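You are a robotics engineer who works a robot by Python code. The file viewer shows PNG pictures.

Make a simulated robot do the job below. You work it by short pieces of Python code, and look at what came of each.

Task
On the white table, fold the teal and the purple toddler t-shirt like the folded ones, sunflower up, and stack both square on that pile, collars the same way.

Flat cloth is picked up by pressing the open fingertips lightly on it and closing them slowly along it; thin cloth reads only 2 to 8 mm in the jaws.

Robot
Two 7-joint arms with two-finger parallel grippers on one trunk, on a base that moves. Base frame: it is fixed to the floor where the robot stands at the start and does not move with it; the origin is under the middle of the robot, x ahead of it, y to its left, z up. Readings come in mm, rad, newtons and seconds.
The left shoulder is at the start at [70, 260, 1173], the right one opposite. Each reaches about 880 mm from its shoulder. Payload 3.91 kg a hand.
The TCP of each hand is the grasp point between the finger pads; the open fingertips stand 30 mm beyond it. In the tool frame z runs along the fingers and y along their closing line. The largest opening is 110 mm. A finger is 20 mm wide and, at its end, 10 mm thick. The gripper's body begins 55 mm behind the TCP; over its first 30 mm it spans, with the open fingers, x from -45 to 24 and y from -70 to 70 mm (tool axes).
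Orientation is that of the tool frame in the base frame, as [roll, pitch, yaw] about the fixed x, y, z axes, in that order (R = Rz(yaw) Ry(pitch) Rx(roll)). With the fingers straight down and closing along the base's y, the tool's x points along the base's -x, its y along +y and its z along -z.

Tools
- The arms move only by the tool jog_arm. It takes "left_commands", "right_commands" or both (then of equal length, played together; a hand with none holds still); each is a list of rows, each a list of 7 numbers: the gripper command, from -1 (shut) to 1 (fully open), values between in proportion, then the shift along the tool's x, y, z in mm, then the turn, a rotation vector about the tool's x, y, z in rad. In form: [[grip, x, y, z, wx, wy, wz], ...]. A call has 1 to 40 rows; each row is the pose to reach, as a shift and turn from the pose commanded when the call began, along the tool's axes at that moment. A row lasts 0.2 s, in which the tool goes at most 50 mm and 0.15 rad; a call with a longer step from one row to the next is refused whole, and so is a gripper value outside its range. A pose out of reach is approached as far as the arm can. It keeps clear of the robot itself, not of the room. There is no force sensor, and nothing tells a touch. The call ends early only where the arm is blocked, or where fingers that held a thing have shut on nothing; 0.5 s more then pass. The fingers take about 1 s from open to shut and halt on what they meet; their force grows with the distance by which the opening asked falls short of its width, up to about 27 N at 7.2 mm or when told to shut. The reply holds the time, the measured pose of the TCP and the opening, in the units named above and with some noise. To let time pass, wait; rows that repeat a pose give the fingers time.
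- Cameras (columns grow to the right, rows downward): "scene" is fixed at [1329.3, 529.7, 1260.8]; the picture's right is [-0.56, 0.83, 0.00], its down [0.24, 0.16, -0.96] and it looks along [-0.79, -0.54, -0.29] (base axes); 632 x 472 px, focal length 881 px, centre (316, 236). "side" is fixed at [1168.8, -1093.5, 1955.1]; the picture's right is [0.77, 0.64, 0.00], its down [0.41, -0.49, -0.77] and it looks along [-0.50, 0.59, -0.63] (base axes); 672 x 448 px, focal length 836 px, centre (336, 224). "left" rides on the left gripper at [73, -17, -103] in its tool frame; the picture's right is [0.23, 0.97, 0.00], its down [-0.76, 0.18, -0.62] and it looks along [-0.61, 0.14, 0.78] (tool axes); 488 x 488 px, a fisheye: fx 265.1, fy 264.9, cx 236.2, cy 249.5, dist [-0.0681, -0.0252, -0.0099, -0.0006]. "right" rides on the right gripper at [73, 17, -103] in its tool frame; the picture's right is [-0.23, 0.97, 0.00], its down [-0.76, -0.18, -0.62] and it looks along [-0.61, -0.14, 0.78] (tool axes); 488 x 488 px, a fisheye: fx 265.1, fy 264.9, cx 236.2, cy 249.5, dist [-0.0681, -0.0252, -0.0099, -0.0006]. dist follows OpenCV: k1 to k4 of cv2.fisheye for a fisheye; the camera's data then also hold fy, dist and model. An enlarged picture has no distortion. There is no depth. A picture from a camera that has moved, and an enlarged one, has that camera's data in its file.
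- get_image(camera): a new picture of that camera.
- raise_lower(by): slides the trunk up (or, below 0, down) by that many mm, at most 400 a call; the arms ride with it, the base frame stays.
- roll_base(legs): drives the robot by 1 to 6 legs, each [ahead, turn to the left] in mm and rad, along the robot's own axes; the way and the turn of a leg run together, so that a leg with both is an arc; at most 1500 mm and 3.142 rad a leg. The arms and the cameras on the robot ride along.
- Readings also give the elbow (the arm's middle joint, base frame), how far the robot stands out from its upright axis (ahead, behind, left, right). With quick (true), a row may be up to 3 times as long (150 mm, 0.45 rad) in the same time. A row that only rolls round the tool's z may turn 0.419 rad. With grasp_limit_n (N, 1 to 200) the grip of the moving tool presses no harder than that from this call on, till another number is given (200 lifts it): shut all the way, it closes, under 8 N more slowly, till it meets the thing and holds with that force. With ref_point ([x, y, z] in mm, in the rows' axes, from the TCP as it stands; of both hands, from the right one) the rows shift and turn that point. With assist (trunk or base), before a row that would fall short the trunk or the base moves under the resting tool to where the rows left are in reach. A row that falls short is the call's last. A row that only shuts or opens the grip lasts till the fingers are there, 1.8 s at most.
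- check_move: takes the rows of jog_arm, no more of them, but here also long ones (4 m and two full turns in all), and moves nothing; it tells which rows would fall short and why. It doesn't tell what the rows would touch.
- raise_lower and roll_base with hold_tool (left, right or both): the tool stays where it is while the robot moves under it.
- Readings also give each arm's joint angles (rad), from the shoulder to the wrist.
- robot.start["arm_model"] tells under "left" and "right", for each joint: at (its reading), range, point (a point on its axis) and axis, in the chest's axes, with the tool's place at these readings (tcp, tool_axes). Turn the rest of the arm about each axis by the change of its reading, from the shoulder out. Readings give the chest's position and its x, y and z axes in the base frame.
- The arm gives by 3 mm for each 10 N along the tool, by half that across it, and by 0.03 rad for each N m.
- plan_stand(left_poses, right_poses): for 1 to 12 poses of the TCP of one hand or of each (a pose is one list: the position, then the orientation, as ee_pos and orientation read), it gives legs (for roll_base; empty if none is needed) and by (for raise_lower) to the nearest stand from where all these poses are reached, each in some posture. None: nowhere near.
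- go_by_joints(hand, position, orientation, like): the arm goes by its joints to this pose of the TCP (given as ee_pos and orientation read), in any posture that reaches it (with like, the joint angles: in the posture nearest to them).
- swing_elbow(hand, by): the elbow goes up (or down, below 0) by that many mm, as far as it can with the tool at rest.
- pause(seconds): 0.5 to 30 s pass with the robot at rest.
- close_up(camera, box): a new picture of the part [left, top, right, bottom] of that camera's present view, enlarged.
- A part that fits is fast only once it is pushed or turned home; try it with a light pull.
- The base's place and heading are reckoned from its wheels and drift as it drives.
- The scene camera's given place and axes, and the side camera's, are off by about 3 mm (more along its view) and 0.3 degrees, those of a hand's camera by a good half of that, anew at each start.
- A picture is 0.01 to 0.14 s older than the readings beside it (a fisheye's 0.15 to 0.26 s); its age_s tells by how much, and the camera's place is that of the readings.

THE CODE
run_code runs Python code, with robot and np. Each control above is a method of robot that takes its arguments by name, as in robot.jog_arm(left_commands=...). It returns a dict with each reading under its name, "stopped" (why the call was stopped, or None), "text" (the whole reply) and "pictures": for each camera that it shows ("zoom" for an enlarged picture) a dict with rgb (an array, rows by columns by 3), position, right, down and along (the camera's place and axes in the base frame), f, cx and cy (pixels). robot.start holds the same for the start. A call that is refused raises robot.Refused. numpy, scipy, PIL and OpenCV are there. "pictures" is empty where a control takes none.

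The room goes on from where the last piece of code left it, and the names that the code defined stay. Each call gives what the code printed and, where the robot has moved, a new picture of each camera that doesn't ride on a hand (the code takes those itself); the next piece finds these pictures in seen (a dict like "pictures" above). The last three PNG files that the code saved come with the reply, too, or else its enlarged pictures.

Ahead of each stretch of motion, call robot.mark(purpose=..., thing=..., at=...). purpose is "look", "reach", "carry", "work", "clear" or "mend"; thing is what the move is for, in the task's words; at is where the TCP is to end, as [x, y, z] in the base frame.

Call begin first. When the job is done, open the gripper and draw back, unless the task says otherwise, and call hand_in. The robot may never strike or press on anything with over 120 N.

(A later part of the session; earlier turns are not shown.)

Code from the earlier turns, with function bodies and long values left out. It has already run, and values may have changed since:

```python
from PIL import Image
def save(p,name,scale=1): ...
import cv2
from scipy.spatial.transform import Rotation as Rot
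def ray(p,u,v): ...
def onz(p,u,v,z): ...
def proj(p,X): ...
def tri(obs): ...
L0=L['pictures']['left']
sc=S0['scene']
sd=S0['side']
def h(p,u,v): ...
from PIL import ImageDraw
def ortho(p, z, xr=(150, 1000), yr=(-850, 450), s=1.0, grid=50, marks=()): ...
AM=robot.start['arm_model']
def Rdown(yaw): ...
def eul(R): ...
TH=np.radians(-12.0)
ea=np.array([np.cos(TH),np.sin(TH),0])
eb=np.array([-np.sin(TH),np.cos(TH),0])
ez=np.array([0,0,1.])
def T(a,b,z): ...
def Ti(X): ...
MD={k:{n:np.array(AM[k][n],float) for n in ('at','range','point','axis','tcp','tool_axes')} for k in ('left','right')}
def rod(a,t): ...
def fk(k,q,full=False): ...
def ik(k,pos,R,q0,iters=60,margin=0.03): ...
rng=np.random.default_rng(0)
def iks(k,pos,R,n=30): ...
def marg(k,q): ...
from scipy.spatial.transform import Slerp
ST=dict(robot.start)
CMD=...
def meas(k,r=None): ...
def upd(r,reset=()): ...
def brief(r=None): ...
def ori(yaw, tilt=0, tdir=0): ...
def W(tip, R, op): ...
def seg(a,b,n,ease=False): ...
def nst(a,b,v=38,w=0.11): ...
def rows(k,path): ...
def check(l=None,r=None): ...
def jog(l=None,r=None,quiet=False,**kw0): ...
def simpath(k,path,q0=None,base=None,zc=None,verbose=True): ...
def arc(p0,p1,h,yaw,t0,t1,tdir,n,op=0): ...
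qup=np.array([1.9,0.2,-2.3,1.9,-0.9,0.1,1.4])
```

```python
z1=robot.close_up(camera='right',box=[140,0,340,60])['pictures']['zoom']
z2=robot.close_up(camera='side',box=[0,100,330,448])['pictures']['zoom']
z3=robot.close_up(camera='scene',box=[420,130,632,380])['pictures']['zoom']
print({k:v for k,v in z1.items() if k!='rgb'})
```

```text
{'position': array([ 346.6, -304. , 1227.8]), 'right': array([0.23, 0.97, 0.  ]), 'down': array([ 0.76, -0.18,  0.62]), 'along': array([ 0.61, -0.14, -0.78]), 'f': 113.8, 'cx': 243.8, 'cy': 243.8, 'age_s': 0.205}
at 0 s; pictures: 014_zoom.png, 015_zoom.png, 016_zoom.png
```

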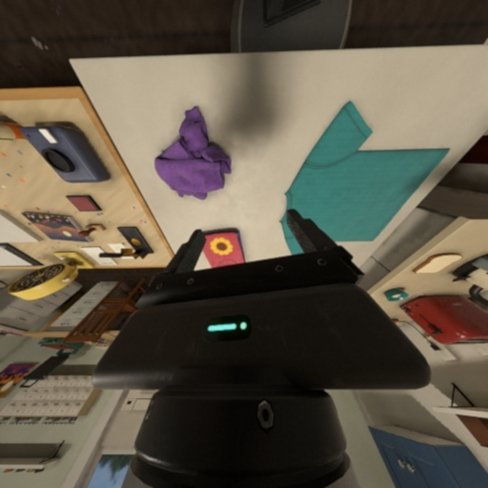

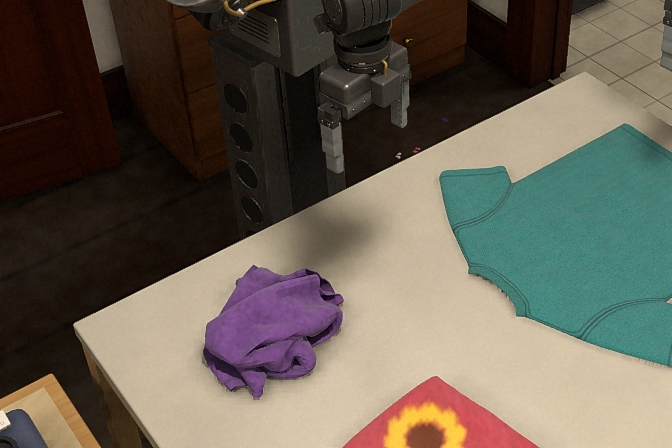

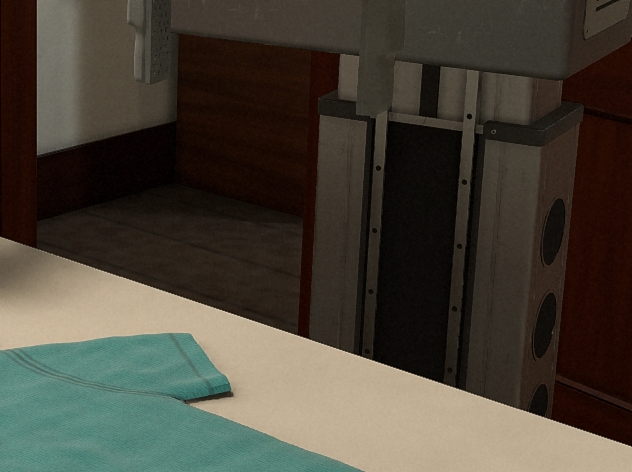

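```python
o,d=ray(sc,1190/2,343/2); print('chest corner',o+d*(120-o[0])/d[0])
pl=[W((425,345,802),ori(-90),0)]+arc((425,345,802),(525,345,815),45,-90,0,35,180,4)+arc((525,345,815),(705,345,802),45,-90,35,0,180,3)+arc((705,345,802),(605,345,815),45,-90,0,35,0,4)
pr=[W((345,55,802),ori(-90),0)]+arc((345,55,802),(605,55,815),110,-90,0,35,180,6)+arc((605,55,815),(785,55,802),45,-90,35,0,180,3)+arc((785,55,802),(520,55,815),110,-90,0,35,0,6)
qupr=np.array([1.9,0.0,-2.3,2.2,-0.9,0.0,-0.8])
res=[]
for (a,b) in ((110,30),(110,70),(125,50),(110,100),(140,70)):
  for hd in (-0.1,0.0,0.1):
    for zc in (1173,1120):
      p=T(a,b,0);base=[p[0],p[1],hd]
      ol=simpath('left',pl,qup,base,zc,False); orr=simpath('right',pr,qupr,base,zc,False)
      print(a,b,hd,zc,'L %.1f %.2f R %.1f %.2f'%(max(o[1] for o in ol),min(o[3] for o in ol),max(o[1] for o in orr),min(o[3] for o in orr)),[i for i,o in enumerate(orr) if o[3]<0.06])
```

```text
chest corner [120.   172.79 995.84]
110 30 -0.1 1173 L 0.2 0.11 R 7.7 0.03 [0, 8, 9, 15]
110 30 -0.1 1120 L 0.2 0.03 R 4.4 0.03 [0, 8, 9, 15]
110 30 0.0 1173 L 0.2 0.10 R 6.0 0.03 [0, 15]
110 30 0.0 1120 L 0.2 0.10 R 2.2 0.03 [15]
110 30 0.1 1173 L 0.2 0.03 R 5.1 0.03 [15]
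110 30 0.1 1120 L 0.2 0.03 R 5.3 0.03 [0, 1, 8, 15]
110 70 -0.1 1173 L 0.2 0.10 R 4.2 0.03 [0, 15]
110 70 -0.1 1120 L 0.4 0.03 R 1.3 0.03 [0, 8, 9, 15]
110 70 0.0 1173 L 0.2 0.13 R 4.8 0.03 [0, 1, 15]
110 70 0.0 1120 L 0.2 0.11 R 15.5 0.03 [0, 1, 5, 6, 7, 8, 15]
110 70 0.1 1173 L 0.2 0.05 R 13.3 0.03 [0, 1, 5, 6, 8, 14, 15]
110 70 0.1 1120 L 0.2 0.06 R 30.1 0.03 [0, 1, 2, 5, 6, 8, 14, 15]
125 50 -0.1 1173 L 0.1 0.06 R 11.6 0.03 [0, 15]
125 50 -0.1 1120 L 10.1 0.03 R 8.0 0.03 [0, 15]
125 50 0.0 1173 L 0.2 0.14 R 11.1 0.03 [0, 15]
125 50 0.0 1120 L 0.2 0.06 R 8.5 0.03 [0, 1, 15]
125 50 0.1 1173 L 0.2 0.09 R 11.4 0.03 [0, 1, 5, 6, 8, 15]
125 50 0.1 1120 L 0.2 0.10 R 21.9 0.03 [0, 1, 5, 6, 7, 8, 14, 15]
110 100 -0.1 1173 L 0.2 0.10 R 2.8 0.03 [0, 1, 6, 8, 9, 15]
110 100 -0.1 1120 L 0.2 0.03 R 18.1 0.03 [0, 1, 4, 5, 6, 7, 8, 15]
110 100 0.0 1173 L 0.2 0.15 R 15.9 0.03 [0, 1, 5, 6, 8, 15]
110 100 0.0 1120 L 0.2 0.12 R 33.0 0.03 [0, 1, 5, 6, 8, 14, 15]
110 100 0.1 1173 L 0.2 0.07 R 30.1 0.03 [0, 1, 2, 6, 14, 15]
110 100 0.1 1120 L 0.2 0.09 R 48.1 0.03 [0, 1, 2, 6, 8, 14, 15]
140 70 -0.1 1173 L 3.9 0.03 R 16.1 0.03 [0, 1, 15]
140 70 -0.1 1120 L 21.1 0.03 R 12.8 0.03 [0, 1, 6, 7, 8, 9, 15]
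140 70 0.0 1173 L 0.2 0.09 R 16.9 0.03 [0, 1, 6, 8, 15]
140 70 0.0 1120 L 2.3 0.03 R 25.3 0.03 [0, 1, 5, 6, 8, 14, 15]
140 70 0.1 1173 L 0.2 0.15 R 22.8 0.03 [0, 1, 2, 6, 14, 15]
140 70 0.1 1120 L 0.2 0.10 R 38.4 0.03 [0, 1, 2, 6, 8, 14, 15]
at 0 s; pictures: none, as the robot has not moved
```

```python
def best(k,p,R,q0,zc,n=8):
    o=simpath(k,[(np.array(p,float),R,0)]*n,q0,[0,0,0],zc,False); return o[-1]
qdn=np.array([0.6,0.3,0,1.4,0,-1.4,0.0])
for name,q0,zcs in (('down',qdn,(1250,1330,1420)),('up',qupr,(1173,1280))):
  for zc in zcs:
    print(name,zc,' y=',[-450,-300,-150,0,100,200])
    for x in (700,620,540,460,380,300,230):
        s=''
        for y in (-450,-300,-150,0,100,200):
            q,e,er,m=best('right',(x,y,832),Rdown(0 if name=='down' else np.pi),q0,zc,5)
            s+=('  %.2f'%m if e<2 else '   -- ')
        print(x,s)
```

```text
down 1250  y= [-450, -300, -150, 0, 100, 200]
700    --   0.42  0.25   --    --    -- 
620   0.22  0.14  0.16  0.08   --    -- 
540   0.04   --    --   0.11   --    -- 
460    --    --    --    --   0.05   -- 
380    --    --    --    --    --    -- 
300    --    --    --    --    --    -- 
230    --    --    --    --    --    -- 
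down 1330  y= [-450, -300, -150, 0, 100, 200]
700    --    --    --    --    --    -- 
620   0.49  0.38  0.28  0.06   --    -- 
540   0.28  0.22  0.24  0.14   --    -- 
460   0.17  0.14  0.15  0.22  0.04   -- 
380   0.12  0.10  0.11  0.15  0.13   -- 
300   0.10  0.13  0.11  0.11  0.17   -- 
230   0.12  0.20  0.16  0.10  0.14  0.03
down 1420  y= [-450, -300, -150, 0, 100, 200]
700    --    --    --    --    --    -- 
620    --   0.46  0.26   --    --    -- 
540   0.60  0.44  0.30  0.10   --    -- 
460   0.47  0.42  0.35  0.19  0.04   -- 
380   0.41  0.39  0.40  0.29  0.10   -- 
300   0.32  0.35  0.41  0.39  0.20   -- 
230   0.21  0.29  0.45  0.40  0.27   -- 
up 1173  y= [-450, -300, -150, 0, 100, 200]
700    --   0.09  0.03   --    --    -- 
620   0.24  0.30  0.35  0.14   --    -- 
540   0.26  0.30  0.37  0.29  0.03   -- 
460   0.28  0.29  0.37  0.32  0.08   -- 
380   0.28  0.23  0.29  0.29  0.07   -- 
300   0.18   --   0.04  0.19  0.03   -- 
230    --    --    --   0.06   --    -- 
up 1280  y= [-450, -300, -150, 0, 100, 200]
700    --    --    --    --    --    -- 
620   0.25  0.31  0.34  0.03   --    -- 
540   0.30  0.32  0.36  0.24   --    -- 
460   0.32  0.30  0.35  0.30  0.05   -- 
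380   0.31  0.27  0.32  0.29  0.07   -- 
300   0.32  0.23  0.27  0.21  0.03   -- 
230   0.27  0.07  0.14  0.11   --    --
at 0 s; pictures: none, as the robot has not moved
```

```python
qupr=np.array([1.5,0.0,-2.3,2.0,-0.9,-0.4,-0.8])
for (a,b) in ((150,32),(175,37),(175,70),(200,42)):
  for hd in (-0.1,0.0,0.1):
    for zc in (1250,1300):
      p=T(a,b,0);base=[p[0],p[1],hd]
      ol=simpath('left',pl[:1]*3+pl,qup,base,zc,False)[3:]; orr=simpath('right',pr[:1]*3+pr,qupr,base,zc,False)[3:]
      print(a,b,hd,zc,'L %.1f %.2f R %.1f %.2f'%(max(o[1] for o in ol),min(o[3] for o in ol),max(o[1] for o in orr),min(o[3] for o in orr)),[i for i,o in enumerate(orr) if o[3]<0.06],orr[0][0],orr[15][0])
```

```text
150 32 -0.1 1250 L 0.2 0.16 R 20.9 0.03 [0, 14, 15] [ 1.34 -0.37 -2.1   2.19 -1.32 -0.43 -0.47] [ 1.49 -0.37 -2.31  2.03 -1.44 -0.7  -0.48]
150 32 -0.1 1300 L 0.2 0.23 R 15.5 0.03 [9, 15] [ 1.22 -0.33 -2.19  2.05 -1.27 -0.52 -0.62] [ 1.33 -0.37 -2.37  1.88 -1.44 -0.8  -0.54]
150 32 0.0 1250 L 0.2 0.22 R 20.5 0.03 [0, 14, 15] [ 1.37 -0.36 -2.15  2.25 -1.28 -0.46 -0.34] [ 1.51 -0.37 -2.37  2.09 -1.44 -0.66 -0.31]
150 32 0.0 1300 L 0.3 0.21 R 15.7 0.03 [15] [ 1.24 -0.31 -2.23  2.11 -1.25 -0.55 -0.5 ] [ 1.36 -0.37 -2.44  1.94 -1.44 -0.76 -0.37]
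150 32 0.1 1250 L 0.2 0.16 R 20.2 0.03 [0, 15] [ 1.38 -0.35 -2.19  2.31 -1.27 -0.5  -0.2 ] [ 1.52 -0.37 -2.43  2.16 -1.44 -0.64 -0.15]
150 32 0.1 1300 L 0.2 0.12 R 19.5 0.03 [15] [ 1.24 -0.29 -2.26  2.16 -1.25 -0.59 -0.37] [ 1.36 -0.37 -2.54  2.01 -1.44 -0.75 -0.18]
175 37 -0.1 1250 L 0.2 0.10 R 30.1 0.03 [0, 14, 15] [ 1.25 -0.37 -2.07  2.22 -1.44 -0.47 -0.4 ] [ 1.48 -0.37 -2.31  2.08 -1.44 -0.7  -0.44]
175 37 -0.1 1300 L 0.2 0.22 R 24.5 0.03 [0, 14, 15] [ 1.17 -0.37 -2.2   2.09 -1.34 -0.56 -0.52] [ 1.31 -0.37 -2.38  1.92 -1.44 -0.81 -0.51]
175 37 0.0 1250 L 0.2 0.17 R 30.0 0.03 [0, 14, 15] [ 1.26 -0.37 -2.11  2.28 -1.44 -0.49 -0.24] [ 1.5  -0.37 -2.36  2.13 -1.44 -0.67 -0.28]
175 37 0.0 1300 L 0.2 0.23 R 25.1 0.03 [0, 14, 15] [ 1.18 -0.36 -2.24  2.14 -1.32 -0.58 -0.39] [ 1.34 -0.37 -2.45  1.98 -1.44 -0.77 -0.34]
175 37 0.1 1250 L 0.2 0.21 R 30.0 0.03 [0, 14, 15] [ 1.26 -0.37 -2.14  2.33 -1.44 -0.52 -0.08] [ 1.51 -0.37 -2.41  2.19 -1.44 -0.64 -0.12]
175 37 0.1 1300 L 0.2 0.20 R 25.4 0.03 [0, 14, 15] [ 1.19 -0.34 -2.27  2.18 -1.32 -0.61 -0.26] [ 1.35 -0.37 -2.5   2.03 -1.44 -0.73 -0.18]
175 70 -0.1 1250 L 0.2 0.09 R 28.2 0.03 [0, 14, 15] [ 1.26 -0.37 -2.14  2.33 -1.44 -0.52 -0.29] [ 1.49 -0.37 -2.38  2.16 -1.44 -0.73 -0.34]
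175 70 -0.1 1300 L 0.2 0.22 R 22.8 0.03 [0, 14, 15] [ 1.19 -0.34 -2.27  2.18 -1.32 -0.61 -0.46] [ 1.33 -0.37 -2.46  2.   -1.44 -0.83 -0.4 ]
175 70 0.0 1250 L 0.2 0.16 R 29.5 0.03 [0, 1, 14, 15] [ 1.26 -0.37 -2.18  2.38 -1.44 -0.55 -0.13] [ 1.5  -0.37 -2.44  2.21 -1.44 -0.71 -0.18]
175 70 0.0 1300 L 0.2 0.23 R 25.5 0.03 [14, 15] [ 1.18 -0.34 -2.3   2.23 -1.32 -0.65 -0.32] [ 1.34 -0.37 -2.54  2.06 -1.44 -0.81 -0.23]
175 70 0.1 1250 L 0.3 0.23 R 30.9 0.03 [0, 1, 2, 14, 15] [ 1.26 -0.37 -2.22  2.43 -1.44 -0.59  0.02] [ 1.5  -0.37 -2.49  2.27 -1.44 -0.68 -0.03]
175 70 0.1 1300 L 0.2 0.21 R 23.9 0.03 [14, 15] [ 1.18 -0.33 -2.34  2.27 -1.32 -0.69 -0.17] [ 1.37 -0.37 -2.54  2.1  -1.44 -0.72 -0.11]
200 42 -0.1 1250 L 0.1 0.03 R 39.4 0.03 [0, 14, 15] [ 1.21 -0.37 -2.09  2.25 -1.44 -0.49 -0.37] [ 1.46 -0.37 -2.31  2.12 -1.44 -0.71 -0.41]
200 42 -0.1 1300 L 0.2 0.18 R 33.6 0.03 [0, 14, 15] [ 1.09 -0.37 -2.19  2.11 -1.44 -0.6  -0.46] [ 1.3  -0.37 -2.39  1.96 -1.44 -0.82 -0.48]
200 42 0.0 1250 L 0.2 0.10 R 39.6 0.03 [0, 14, 15] [ 1.22 -0.37 -2.12  2.29 -1.44 -0.51 -0.22] [ 1.48 -0.37 -2.36  2.17 -1.44 -0.67 -0.25]
200 42 0.0 1300 L 0.2 0.22 R 34.4 0.03 [0, 14, 15] [ 1.09 -0.37 -2.22  2.15 -1.44 -0.62 -0.31] [ 1.32 -0.37 -2.45  2.01 -1.44 -0.78 -0.32]
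200 42 0.1 1250 L 0.2 0.17 R 39.8 0.03 [0, 1, 2, 14, 15] [ 1.22 -0.37 -2.15  2.34 -1.44 -0.54 -0.08] [ 1.49 -0.37 -2.4   2.22 -1.44 -0.63 -0.1 ]
200 42 0.1 1300 L 0.2 0.23 R 34.9 0.03 [0, 14, 15] [ 1.1  -0.37 -2.25  2.2  -1.44 -0.64 -0.16] [ 1.33 -0.37 -2.5   2.06 -1.44 -0.74 -0.16]
at 0 s; pictures: none, as the robot has not moved
```

```python
wR=W((346,38,925),ori(-90),110)
robot.mark(purpose='reach',thing='teal t-shirt',at=[float(x) for x in W((346,38,802),ori(-90),40)[0]])
r=robot.raise_lower(by=105); upd(r,('left','right')); brief()
r=robot.roll_base(legs=[[138,0.0]]); upd(r,('left','right')); brief()
o=simpath('right',[wR]*6,qupr); like=o[-1][0]
r=robot.go_by_joints(hand='right',position=[float(x) for x in wR[0]],orientation=[float(x) for x in eul(wR[1])],like=[float(x) for x in like]); upd(r,('left','right')); print(r['text'])
```

```text
t=1.9 stopped=None
 left tip(T)=[ 562.6  291.7 1176.8] err=[0. 0. 0.] open=110.0 q=[ 2.2   0.14 -2.24  1.25 -1.24  0.77  2.59]
 right tip(T)=[ 477.2 -226.5 1198.5] err=[0. 0. 0.] open=110.0 q=[-0.47  2.47  0.74  2.15 -1.12  0.65  2.84]
 base [0.4, -1.7, 0.003] chest [0.8, -0.2, 1277.9]
t=3.9 stopped=None
 left tip(T)=[ 697.7  319.4 1178. ] err=[0. 0. 0.] open=110.0 q=[ 2.2   0.14 -2.24  1.25 -1.24  0.77  2.59]
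 right tip(T)=[ 612.1 -198.4 1199.6] err=[0. 0. 0.] open=110.0 q=[-0.47  2.47  0.74  2.15 -1.12  0.65  2.84]
 base [136.0, 0.1, -0.003] chest [138.6, -0.6, 1277.9]
right max err 0.0 mm 0.000 rad, min margin 0.03 bad [] q0 [ 1.75 -0.37 -2.01  2.48 -1.12 -0.27 -0.19] qend [ 1.72 -0.35 -1.98  2.48 -1.16 -0.27 -0.19]
Traceback (most recent call last):
  File "code15", line 7, in <module>
    r=robot.go_by_joints(hand='right',position=[float(x) for x in wR[0]],orientation=[float(x) for x in eul(wR[1])],like=[float(x) for x in like]); upd(r,('left','right')); print(r['text'])
Refused: it found no way there; nothing moved
at 4 s; pictures: scene, side
```

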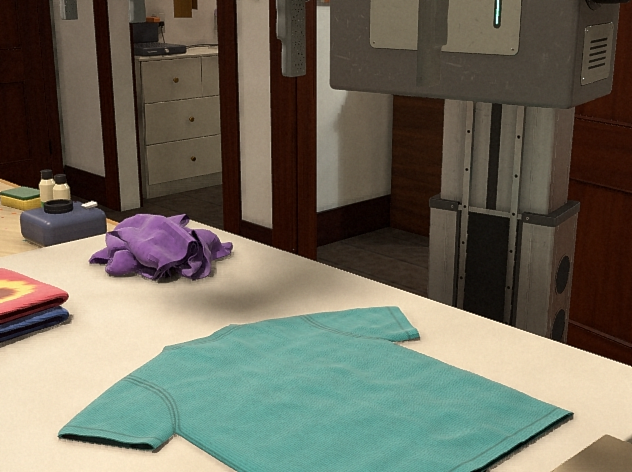

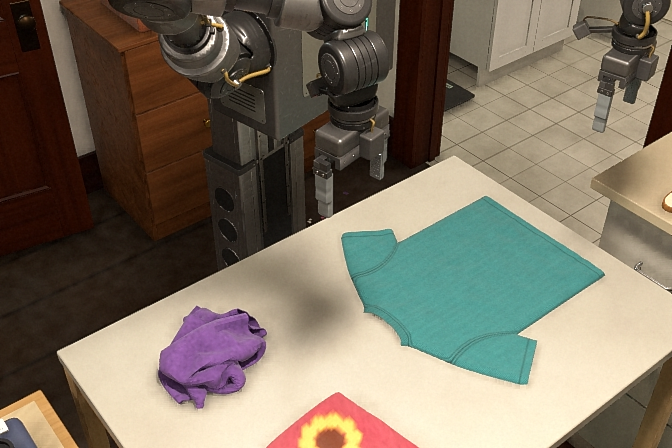

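```python
def cam(k): return robot.get_image(camera=k)['pictures'][k]
def orthoT(p,z,ar=(200,950),br=(-620,450),s=1.0,grid=50,marks=(),lines=()):
    As=np.arange(ar[1],ar[0],-1/s); Bs=np.arange(br[1],br[0],-1/s)
    B,A=np.meshgrid(Bs,As)
    P=A[...,None]*ea+B[...,None]*eb+z*ez
    uv=proj(p,P).astype(np.float32)
    im=Image.fromarray(cv2.remap(p['rgb'],uv[...,0],uv[...,1],cv2.INTER_CUBIC)); d=ImageDraw.Draw(im,'RGBA')
    if grid:
        for x in range(int(np.ceil(ar[0]/grid)*grid),int(ar[1]),grid):
            v=(ar[1]-x)*s; d.line([(0,v),(im.width,v)],fill=(0,0,255,70 if x%(2*grid)==0 else 30)); d.text((2,v-10),str(x),fill=(255,0,0,255))
        for y in range(int(np.ceil(br[0]/grid)*grid),int(br[1]),grid):
            u=(br[1]-y)*s; d.line([(u,0),(u,im.height)],fill=(0,0,255,70 if y%(2*grid)==0 else 30)); d.text((u+2,2),str(y),fill=(255,0,0,255))
    for m in marks:
        u=(br[1]-m[1])*s; v=(ar[1]-m[0])*s; d.ellipse([u-3,v-3,u+3,v+3],outline=(255,0,0,255))
    for ln in lines:
        d.line([((br[1]-m[1])*s,(ar[1]-m[0])*s) for m in ln],fill=(255,255,0,255))
    return im
R1=cam('right'); L1=cam('left')
save(R1,'r.png',2); orthoT(R1,840,(580,950),(-520,-180),2.5).save('o1.png')
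a=tuple(CMD['right']); 
for yaw in (-90,90):
    b=W((346,38,900),ori(yaw),40); c=W((346,38,802),ori(yaw),40)
    check(r=seg(a,b,8)+[c]+[W((605,38,815),ori(yaw,30,180),0),W((785,38,802),ori(yaw),0)])
```

```text
right hand would fall short: row 1, 2, 3, 4, 5, 6, 7, 8, 9, 10, 11 (row 1: joint 7 at its end (1 is at the shoulder); short by 35.0 mm and 0.122 rad; another posture of the arm reaches the last pose; with assist the robot looks for a place from which the rows are in reach)
right hand would fall short: row 3, 4, 5, 6, 7, 8, 9, 10, 11 (row 3: joint 2, 4, 7 at its end (1 is at the shoulder); short by 25.0 mm and 0.07 rad; another posture of the arm reaches the last pose; with assist the robot looks for a place from which the rows are in reach)
at 4 s; pictures: scene, side, r.png, o1.png
```

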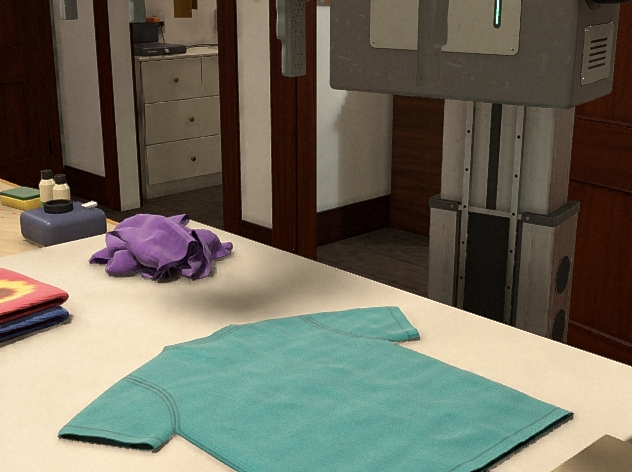

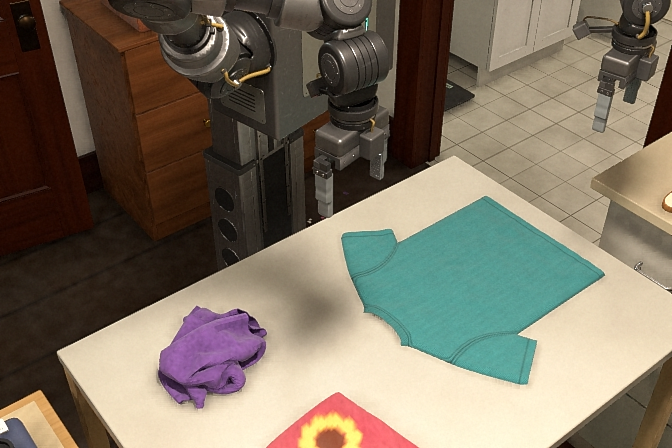

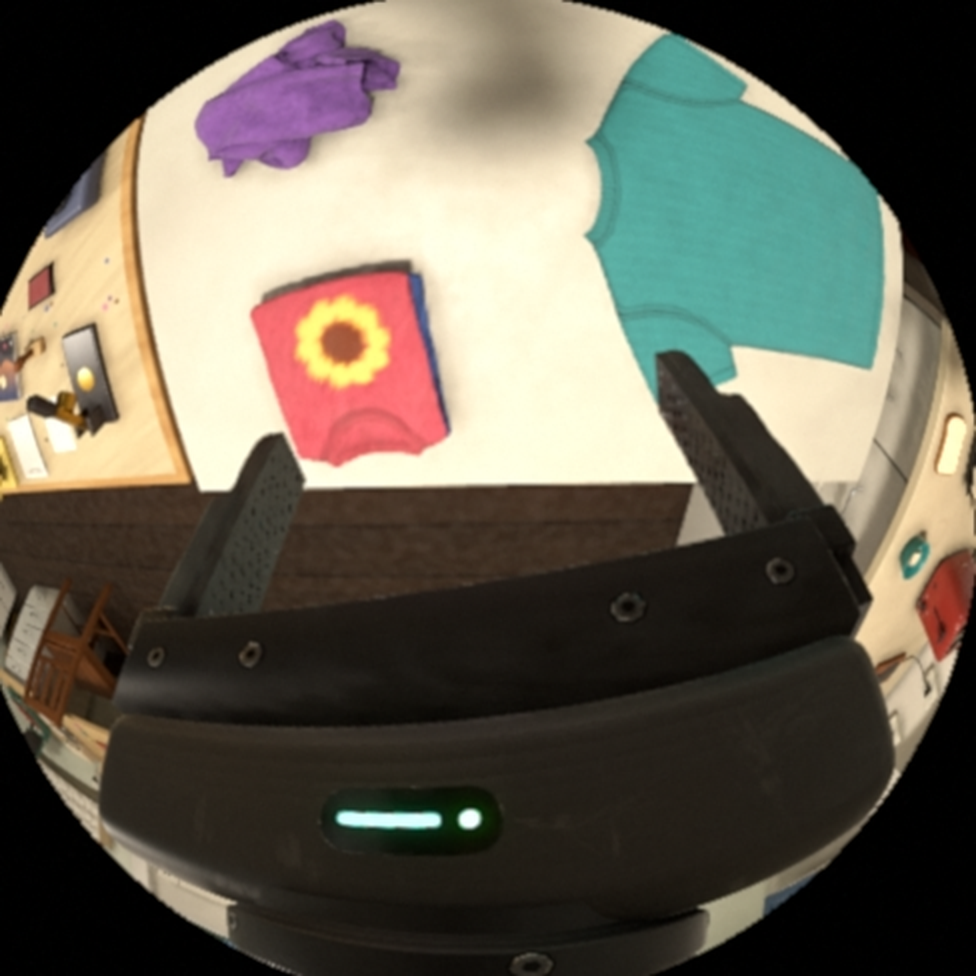

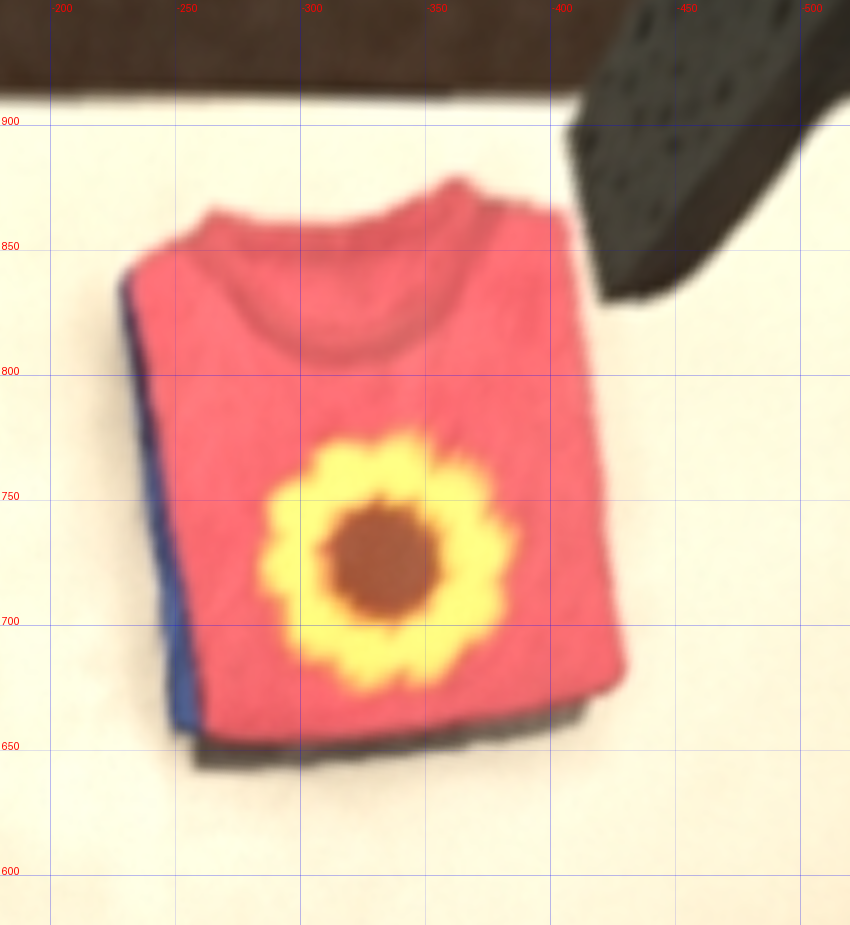

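```python
done=False
for tip in [(420,20,930),(450,-40,960),(480,-120,1000),(520,-200,1080),(520,-280,1150)]:
    wR=W(tip,ori(-90),110)
    like=simpath('right',[wR]*8,qupr)[-1][0]
    try:
        r=robot.go_by_joints(hand='right',position=[float(x) for x in wR[0]],orientation=[float(x) for x in eul(wR[1])],like=[float(x) for x in like])
        upd(r,('left','right')); print(tip,r['text']); done=True; break
    except robot.Refused as e: print(tip,e)
```

```text
right max err 0.0 mm 0.000 rad, min margin 0.09 bad [] q0 [ 1.79 -0.11 -2.07  2.42 -1.04 -0.22 -0.53] qend [ 1.78 -0.1  -2.05  2.42 -1.07 -0.22 -0.52]
(420, 20, 930) it found no way there; nothing moved
right max err 8.6 mm 0.017 rad, min margin 0.03 bad [0, 1, 2, 3, 4, 5, 6, 7] q0 [ 2.17 -0.15 -2.54  2.48 -0.42 -0.22 -0.78] qend [ 2.17 -0.15 -2.54  2.48 -0.42 -0.22 -0.78]
(450, -40, 960) it found no way there; nothing moved
right max err 29.4 mm 0.061 rad, min margin 0.03 bad [0, 1, 2, 3, 4, 5, 6, 7] q0 [ 2.22  0.26 -2.54  2.48 -0.62 -0.03 -1.08] qend [ 2.22  0.26 -2.54  2.48 -0.62 -0.03 -1.08]
(480, -120, 1000) it found no way there; nothing moved
right max err 19.1 mm 0.040 rad, min margin 0.03 bad [0, 1, 2, 3, 4, 5, 6, 7] q0 [ 2.52  0.68 -2.54  2.48 -0.88  0.28 -1.4 ] qend [ 2.52  0.68 -2.54  2.48 -0.88  0.28 -1.4 ]
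(520, -200, 1080) it found no way there; nothing moved
right max err 5.9 mm 0.012 rad, min margin 0.03 bad [0, 1, 2, 3, 4, 5, 6, 7] q0 [ 2.86  0.97 -2.54  2.48 -1.22  0.55 -1.66] qend [ 2.86  0.97 -2.54  2.48 -1.22  0.55 -1.66]
(520, -280, 1150) t: 9.3
left_ee_pos: [749.7, 167.1, 1207.8]
left_orientation: [-3.142, -0.002, -3.142]
left_opening: 110.0
left_joint angles: [2.203, 0.14, -2.244, 1.248, -1.244, 0.768, 2.592]
left_elbow: [526.0, 288.0, 1486.0]
right_ee_pos: [450.5, -382.0, 1180.2]
right_orientation: [-3.142, 0.0, 1.361]
right_opening: 110.0
right_joint angles: [-0.103, 2.435, 0.178, 2.51, -0.827, 0.476, -1.676]
right_elbow: [269.0, -502.0, 1565.0]
trunk travel left (down, up): [-788.0, 152.0]
robot x, y, heading: [136.0, 0.1, -0.003]
stands out: [660.0, 280.0, 370.0, 580.0]
chest position: [139.5, -0.7, 1278.2]
chest axes: [[1.0, -0.0005, -0.0001], [0.0005, 1.0, 0.0001], [0.0001, -0.0001, 1.0]]
at 9 s; pictures: scene, side
```

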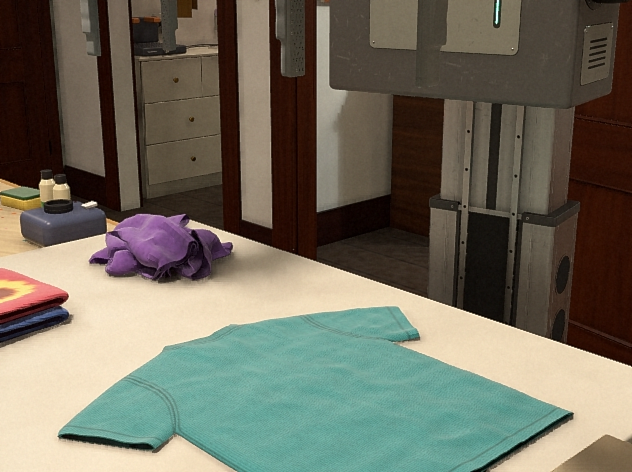

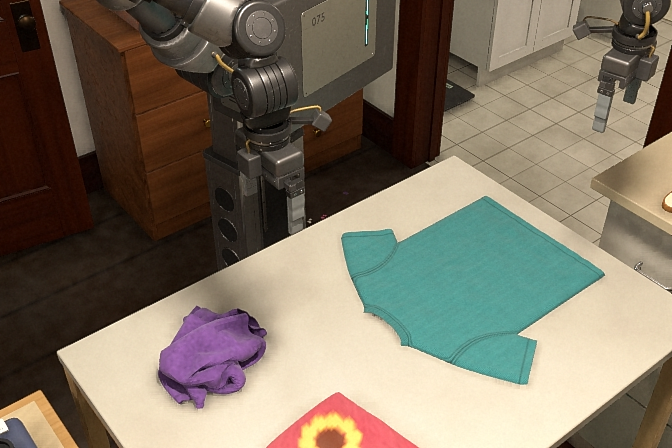

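```python
def corridor(k,q0,q1):
    P=np.array([fk(k,q0+(q1-q0)*s)[0] for s in np.linspace(0,1,25)])
    a,b=P[0],P[-1];d=b-a;t=np.clip((P-a)@d/(d@d),0,1)
    return np.linalg.norm(P-(a+t[:,None]*d),axis=1).max(), min(a[2],b[2])-P[:,2].min()
q0=np.array(ST['right_joint angles']); oc=np.array(ST['chest position'])
cands=[]
for tip in [(346,38,860),(400,0,860),(420,-60,880),(480,-100,900),(420,-150,880),(500,-200,900),(420,-250,900),(560,-280,950),(480,-330,950),(450,-380,980),(600,-100,900),(650,-200,950)]:
    w=W(tip,ori(-90),110); sols=[]
    for i in range(14):
        qs=np.array([rng.uniform(0.2,2.6),rng.uniform(-0.3,1.3),rng.uniform(-2.5,0),2.0,-0.9,rng.uniform(-1.2,0.3),-1.0])
        q,e,er=ik('right',w[0]-oc,w[1],qs,80)
        if e<1 and q[1]<1.5: sols.append((corridor('right',q0,q),q))
    sols.sort(key=lambda s:s[0][0]+3*max(0,s[0][1]-40))
    up=[s for s in sols if s[1][2]<-1.5]; dn=[s for s in sols if s[1][2]>=-1.5]
    print(tip,[(np.round(s[0]),s[1]) for s in up[:1]],[(np.round(s[0]),s[1]) for s in dn[:1]])
```

```text
(346, 38, 860) [(array([87.,  0.]), array([ 1.54, -0.37, -2.17,  2.35, -1.14, -0.42, -0.3 ]))] []
(400, 0, 860) [(array([80.,  0.]), array([ 1.63, -0.19, -2.28,  2.38, -0.98, -0.45, -0.52]))] []
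(420, -60, 880) [] []
(480, -100, 900) [(array([69.,  1.]), array([ 1.75,  0.3 , -2.31,  2.48, -0.97, -0.4 , -0.94]))] []
(420, -150, 880) [] []
(500, -200, 900) [] []
(420, -250, 900) [] []
(560, -280, 950) [(array([71., 13.]), array([ 2.12,  1.01, -2.54,  2.36, -1.03, -0.12, -1.75]))] []
(480, -330, 950) [] []
(450, -380, 980) [] []
(600, -100, 900) [(array([75.,  6.]), array([ 1.84,  0.43, -2.36,  2.11, -0.87, -0.11, -1.39]))] []
(650, -200, 950) [(array([83., 17.]), array([ 1.93,  0.76, -2.29,  2.05, -1.05,  0.03, -1.73]))] []
at 9 s; pictures: none, as the robot has not moved
```

```python
robot.mark(purpose='reach',thing='teal t-shirt',at=[float(x) for x in W((346,38,802),ori(-90),40)[0]])
for tip in [(440,38,880),(500,38,890),(560,20,900),(620,20,900),(680,0,900)]:
    wR=W(tip,ori(-90),110)
    like=simpath('right',[wR]*8,qupr)[-1][0]
    try:
        r=robot.go_by_joints(hand='right',position=[float(x) for x in wR[0]],orientation=[float(x) for x in eul(wR[1])],like=[float(x) for x in like])
        upd(r,('left','right')); print(tip,r['text']); break
    except robot.Refused as e: print(tip,e)
```

```text
right max err 0.0 mm 0.000 rad, min margin 0.27 bad [] q0 [ 1.67 -0.1  -2.15  2.24 -1.03 -0.27 -0.7 ] qend [ 1.63 -0.08 -2.1   2.24 -1.1  -0.27 -0.7 ]
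(440, 38, 880) it found no way there; nothing moved
right max err 0.1 mm 0.000 rad, min margin 0.39 bad [] q0 [ 1.72  0.01 -2.16  2.12 -0.98 -0.16 -0.92] qend [ 1.68  0.04 -2.1   2.12 -1.06 -0.17 -0.93]
(500, 38, 890) it found no way there; nothing moved
right max err 0.1 mm 0.000 rad, min margin 0.37 bad [] q0 [ 1.77  0.12 -2.2   2.02 -0.94 -0.07 -1.12] qend [ 1.72  0.16 -2.12  2.02 -1.04 -0.08 -1.14]
(560, 20, 900) it found no way there; nothing moved
right max err 0.1 mm 0.000 rad, min margin 0.34 bad [] q0 [ 1.78  0.16 -2.23  1.83 -0.92  0.05 -1.31] qend [ 1.72  0.19 -2.13  1.82 -1.02  0.02 -1.34]
(620, 20, 900) it found no way there; nothing moved
right max err 0.2 mm 0.000 rad, min margin 0.29 bad [] q0 [ 1.78  0.2  -2.27  1.65 -0.9   0.15 -1.5 ] qend [ 1.71  0.24 -2.15  1.64 -1.02  0.11 -1.55]
(680, 0, 900) it found no way there; nothing moved
at 9 s; pictures: scene, side
```

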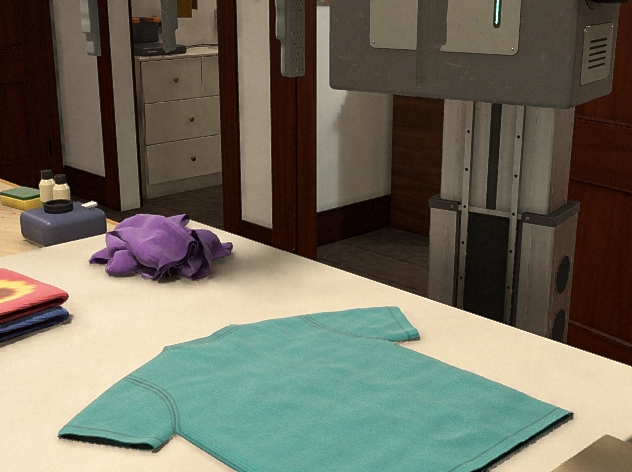

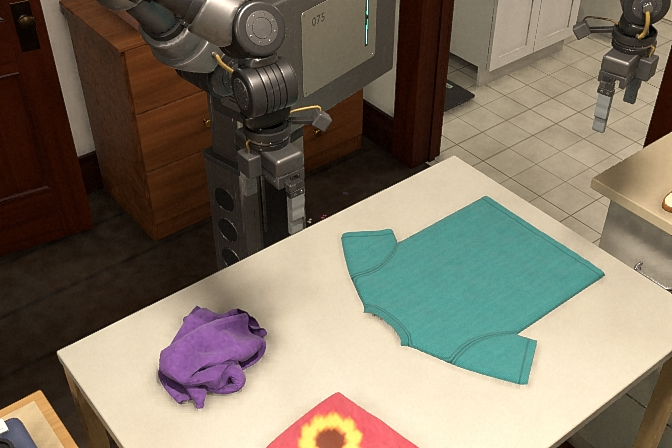

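```python
q0=np.array(ST['right_joint angles']); oc=np.array(ST['chest position'])
p,R=fk('right',q0); print(p+oc,ST['right_ee_pos'],Rot.from_matrix(R.T@meas('right')[1]).magnitude())
q1=np.array([1.72,0.19,-2.13,1.82,-1.02,0.02,-1.34])
for s in np.linspace(0,1,11):
    q=q0+(q1-q0)*s; p,R,ps,ax=fk('right',q,True); print(round(s,1),q,'tcp',(p+oc).round(0),'elbow',(ps[3]+oc).round(0),'z',R[:,2])
a=tuple(CMD['right'])
for tip in [(560,-280,950),(600,-100,900),(650,-200,950),(750,-300,950),(620,20,900)]:
    b=W(tip,ori(-90),110); print(tip,end=' '); check(r=seg(a,b,10))
```

```text
[ 450.5  -381.93 1180.39] [450.5, -382.0, 1180.2] 0.0015724139123823924
0.0 [-0.1   2.44  0.18  2.51 -0.83  0.48 -1.68] tcp [ 450. -382. 1180.] elbow [ 270. -502. 1565.] z [-0. -0. -1.]
0.1 [ 0.08  2.21 -0.05  2.44 -0.85  0.43 -1.64] tcp [ 460. -415. 1163.] elbow [ 222. -565. 1505.] z [ 0.11  0.18 -0.98]
0.2 [ 0.26  1.99 -0.28  2.37 -0.87  0.38 -1.61] tcp [ 470. -427. 1126.] elbow [ 201. -610. 1426.] z [ 0.19  0.34 -0.92]
0.3 [ 0.44  1.76 -0.51  2.3  -0.88  0.34 -1.58] tcp [ 488. -411. 1080.] elbow [ 209. -635. 1341.] z [ 0.22  0.49 -0.84]
0.4 [ 0.63  1.54 -0.75  2.23 -0.9   0.29 -1.54] tcp [ 511. -366. 1034.] elbow [ 248. -638. 1264.] z [ 0.19  0.62 -0.76]
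0.5 [ 0.81  1.31 -0.98  2.17 -0.92  0.25 -1.51] tcp [ 533. -300.  998.] elbow [ 309. -620. 1207.] z [ 0.1   0.7  -0.71]
0.6 [ 0.99  1.09 -1.21  2.1  -0.94  0.2  -1.47] tcp [ 547. -226.  973.] elbow [ 384. -582. 1177.] z [-0.02  0.71 -0.7 ]
0.7 [ 1.17  0.86 -1.44  2.03 -0.96  0.16 -1.44] tcp [ 553. -160.  954.] elbow [ 459. -528. 1178.] z [-0.14  0.65 -0.75]
0.8 [ 1.36  0.64 -1.67  1.96 -0.98  0.11 -1.41] tcp [ 557. -115.  938.] elbow [ 523. -462. 1207.] z [-0.2   0.5  -0.84]
0.9 [ 1.54  0.41 -1.9   1.89 -1.    0.07 -1.37] tcp [574. -98. 926.] elbow [ 567. -386. 1257.] z [-0.16  0.27 -0.95]
1.0 [ 1.72  0.19 -2.13  1.82 -1.02  0.02 -1.34] tcp [ 614. -107.  930.] elbow [ 584. -306. 1318.] z [-0.  0. -1.]
(560, -280, 950) every row is in reach
(600, -100, 900) right hand would fall short: row 8, 9, 10 (row 8: joint 1, 2 at its end (1 is at the shoulder); short by 9.0 mm and 0.0 rad; another posture of the arm reaches the last pose; with assist the robot looks for a place from which the rows are in reach)
(650, -200, 950) every row is in reach
(750, -300, 950) every row is in reach
(620, 20, 900) right hand would fall short: row 6, 7, 8, 9, 10 (row 6: joint 1, 2 at its end (1 is at the shoulder); short by 15.0 mm and 0.0 rad; another posture of the arm reaches the last pose; with assist the robot looks for a place from which the rows are in reach)
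at 9 s; pictures: scene, side
```

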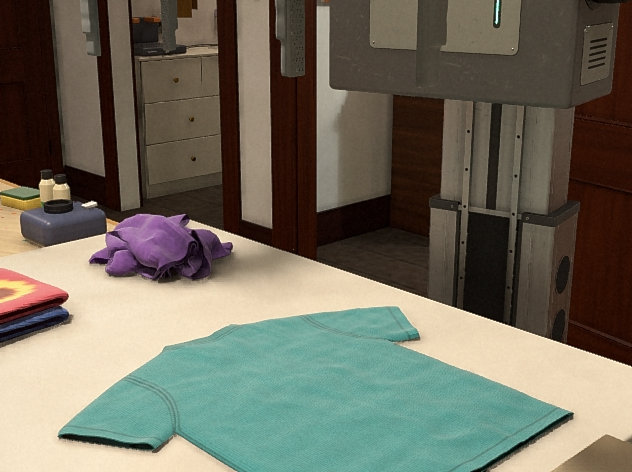

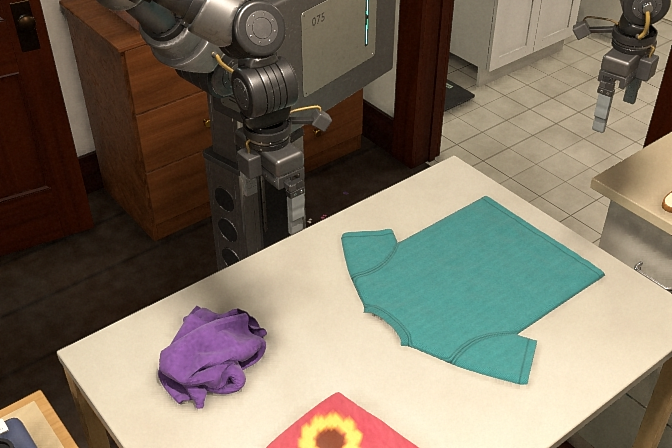

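```python
def jpath(k,qs,n):
    out=[];oc=np.array(ST['chest position']); Rc=np.array(ST['chest axes']).T
    for qa,qb in zip(qs[:-1],qs[1:]):
        for s in np.linspace(0,1,n+1)[1:]:
            p,R=fk(k,qa+(qb-qa)*s); out.append((Rc@p+oc,Rc@R,110.))
    return out
fin=[W((346,38,860),ori(-90),40),W((346,38,802),ori(-90),40)]
q1=np.array([1.54,-0.2,-2.15,2.25,-1.1,-0.4,-0.5])
check(r=jpath('right',[q0,q1],24)+fin)
for qm in ([0.2,1.57,-0.2,2.3,-0.9,0.0,-1.6],[-0.1,1.4,0.0,2.2,-0.8,0.3,-1.6],[0.3,1.2,-0.6,2.0,-1.2,-0.3,-1.5]):
    check(r=jpath('right',[q0,np.array(qm),q1],14)+fin)
```

```text
every row is in reach
right hand would fall short: row 19, 20, 21, 22, 23, 24, 25, 26, 27, 28, 29, 30 (row 19: joint 1, 2 at its end (1 is at the shoulder); short by 49.0 mm and 0.087 rad; another posture of the arm reaches the last pose; with assist the robot looks for a place from which the rows are in reach)
right hand would fall short: row 17, 18, 19, 20, 21, 22, 23, 24, 25, 26, 27, 28, 29, 30 (row 17: joint 1 at its end (1 is at the shoulder); short by 31.0 mm and 0.07 rad; another posture of the arm reaches the last pose; with assist the robot looks for a place from which the rows are in reach)
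right hand would fall short: row 14, 15, 16, 17, 18, 19, 20, 21, 22, 23, 24, 25, 26, 27, 28, 29, 30 (row 14: joint 1 at its end (1 is at the shoulder); short by 15.0 mm and 0.017 rad; another posture of the arm reaches the last pose; with assist the robot looks for a place from which the rows are in reach)
at 9 s; pictures: scene, side
```

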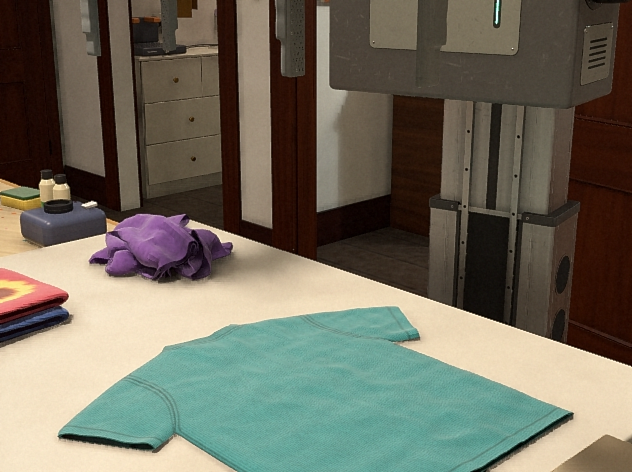

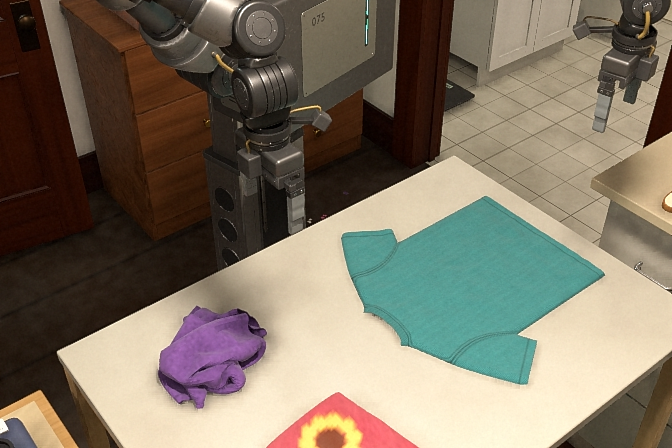

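```python
q0=np.array(ST['right_joint angles'])
q1=np.array([1.54,-0.2,-2.15,2.25,-1.1,-0.4,-0.5])
pr=jpath('right',[q0,q1],24)
for w in pr[::2]+pr[-1:]: print(Ti(w[0]+30*w[1][:,2]).round(0),w[1][:,2])
endR=W((350,38,870),ori(-90),44); endL=W((425,345,870),ori(-90),44)
pr=pr+seg(pr[-1],endR,3)
pr=[(p,R,110+(44-110)*min(1,max(0,(i-14)/8))) for i,(p,R,o) in enumerate(pr)]
pl=seg(tuple(CMD['left']),endL,len(pr),ease=True)
pl=[(p,R,w[2]) for (p,R,o),w in zip(pl,pr)]
check(l=pl,r=pr)
print(robot.get_image(camera='side')['text'])
```

```text
[ 523. -291. 1139.] [ 0.04  0.08 -1.  ]
[ 526. -299. 1105.] [ 0.11  0.24 -0.96]
[ 526. -284. 1063.] [ 0.15  0.39 -0.91]
[ 524. -244. 1021.] [ 0.15  0.52 -0.84]
[ 516. -184.  986.] [ 0.1   0.63 -0.77]
[ 500. -113.  962.] [ 0.01  0.71 -0.71]
[472. -42. 948.] [-0.1   0.73 -0.67]
[435.  17. 938.] [-0.22  0.7  -0.68]
[396.  56. 926.] [-0.31  0.6  -0.73]
[366.  74. 907.] [-0.33  0.46 -0.82]
[356.  72. 883.] [-0.27  0.29 -0.92]
[375.  59. 860.] [-0.11  0.11 -0.99]
[396.  52. 853.] [ 0.    0.04 -1.  ]
every row is in reach
taken
at 9 s; pictures: scene, side
```

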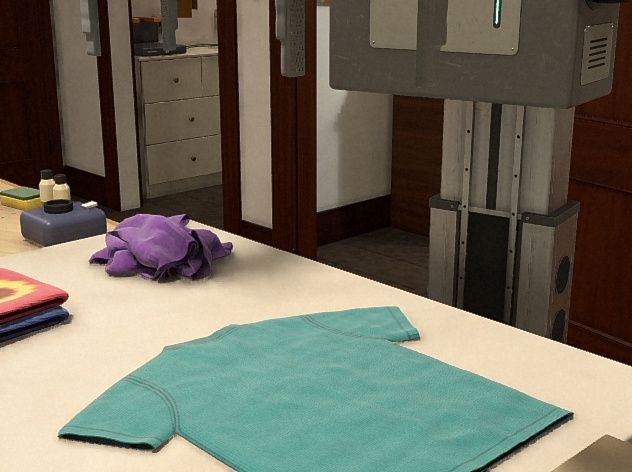

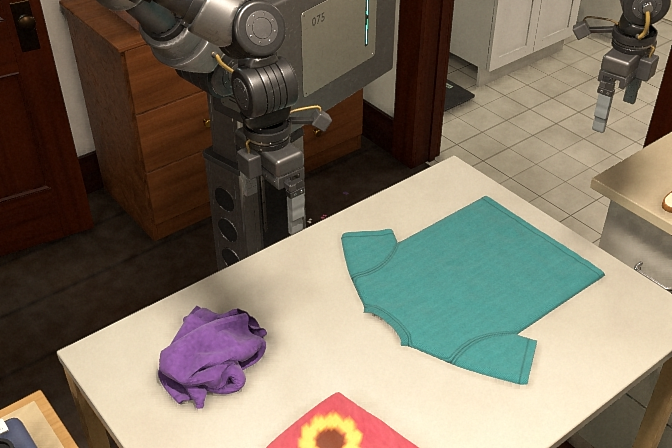

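```python
print('counter corner',Ti(tri([h(sd,1184,358),h(sc,1215,870),h(L0,700,410)])[0]),tri([h(sd,1184,358),h(sc,1215,870),h(L0,700,410)])[1])
pr=jpath('right',[q0,q1],24)
dp=endR[0]-pr[-1][0]; dR=Rot.from_matrix(endR[1]@pr[-1][1].T).as_rotvec()
def sm(x): x=min(1,max(0,x)); return x*x*(3-2*x)
pr=[(p+dp*sm((i-15)/8),Rot.from_rotvec(dR*sm((i-15)/8)).as_matrix()@R,110+(44-110)*min(1,max(0,(i-14)/8))) for i,(p,R,o) in enumerate(pr)]
pl=seg(tuple(CMD['left']),endL,len(pr),ease=True)
pl=[(p,R,w[2]) for (p,R,o),w in zip(pl,pr)]
t=check(l=pl,r=pr)
if 'every row' in t:
    robot.mark(purpose='reach',thing='teal t-shirt',at=[float(x) for x in W((346,38,802),ori(-90),40)[0]])
    jog(pl,pr)
    L2=cam('left');R2=cam('right'); save(L2,'l.png',2); save(R2,'r.png',2)
```

```text
counter corner [573.6  487.86 896.51] [5.3, 4.7, 9.0]
every row is in reach
Traceback (most recent call last):
  File "code23", line 12, in <module>
    jog(pl,pr)
    ~~~^^^^^^^
  File "code10", line 51, in jog
    res=robot.jog_arm(**kw); upd(res)
Refused: row 1 steps farther than a row can; nothing moved
at 9 s; pictures: scene, side
```

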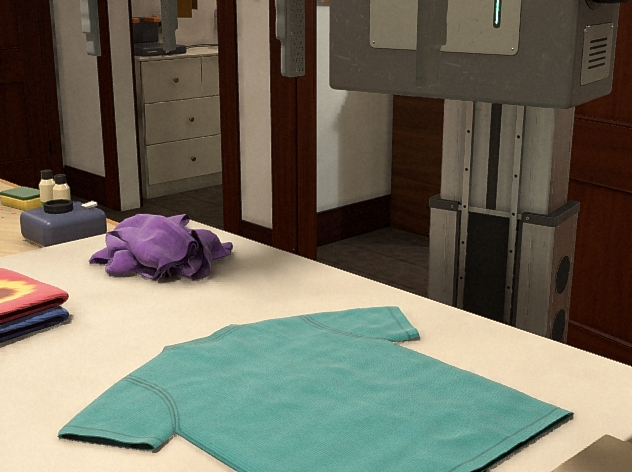

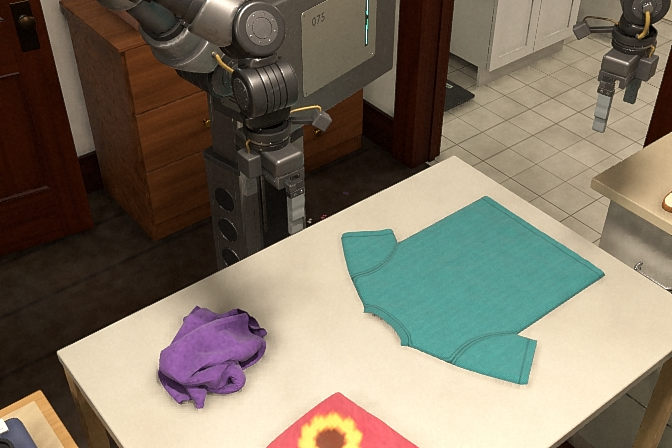

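```python
def steps(k,path):
    prev=CMD[k];o=[]
    for w in path:
        o.append((np.linalg.norm(w[0]-prev[0]),Rot.from_matrix(prev[1].T@w[1]).magnitude()));prev=w
    return np.array(o)
print(steps('right',pr).T, steps('left',pl).max(0))
def densify(l,r,v=46,w=0.135):
    n=max(len(l or []),len(r or []))
    ps={'left':(l+[l[-1]]*(n-len(l))) if l else None,'right':(r+[r[-1]]*(n-len(r))) if r else None}
    prev={k:tuple(CMD[k]) for k in ps}; out={k:[] for k in ps}
    for i in range(n):
        m=max(nst(prev[k],ps[k][i],v,w) for k in ps if ps[k])
        for k in ps:
            if ps[k]: out[k]+=seg(prev[k],ps[k][i],m); prev[k]=ps[k][i]
    return (out['left'] or None),(out['right'] or None)
N=30
pr=jpath('right',[q0,q1],N)
pr=[(p+dp*sm((i-18)/11),Rot.from_rotvec(dR*sm((i-18)/11)).as_matrix()@R,110+(44-110)*min(1,max(0,(i-18)/9))) for i,(p,R,o) in enumerate(pr)]
pl=seg(tuple(CMD['left']),endL,len(pr),ease=True)
pl=[(p,R,w[2]) for (p,R,o),w in zip(pl,pr)]
print(steps('right',pr).max(0))
pl,pr=densify(pl,pr); print(len(pr))
t=check(l=pl,r=pr)
if 'every row' in t:
    robot.mark(purpose='reach',thing='teal t-shirt',at=[float(x) for x in W((346,38,802),ori(-90),40)[0]])
    jog(pl,pr)
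    L2=cam('left');R2=cam('right'); save(L2,'l.png',2); save(R2,'r.png',2)
```

```text
[[18.2  18.21 19.34 21.45 24.21 27.26 30.3  33.08 35.41 37.13 38.12 38.31 37.65 36.13 33.79 30.69 27.84 25.67 22.89 19.19 14.72 10.81 11.38 17.81]
 [ 0.17  0.16  0.15  0.14  0.12  0.11  0.1   0.09  0.08  0.07  0.07  0.06  0.06  0.06  0.07  0.08  0.09  0.1   0.12  0.13  0.14  0.14  0.15  0.15]] [22.06  0.1 ]
[30.64  0.13]
30
every row is in reach
t=16.6 stopped=None
 left tip(T)=[424.8 344.2 869.7] err=[-0.3 -0.7 -0.3] open=43.9 q=[ 1.62  0.59 -2.22  2.33 -1.07 -0.37  1.42]
 right tip(T)=[348.9  38.  869.8] err=[-1.1  0.2 -0.2] open=44.2 q=[ 1.51 -0.33 -2.09  2.37 -1.25 -0.39 -0.28]
 base [136.0, 0.1, -0.003] chest [139.7, -0.6, 1277.9]
at 17 s; pictures: scene, side, l.png, r.png
```

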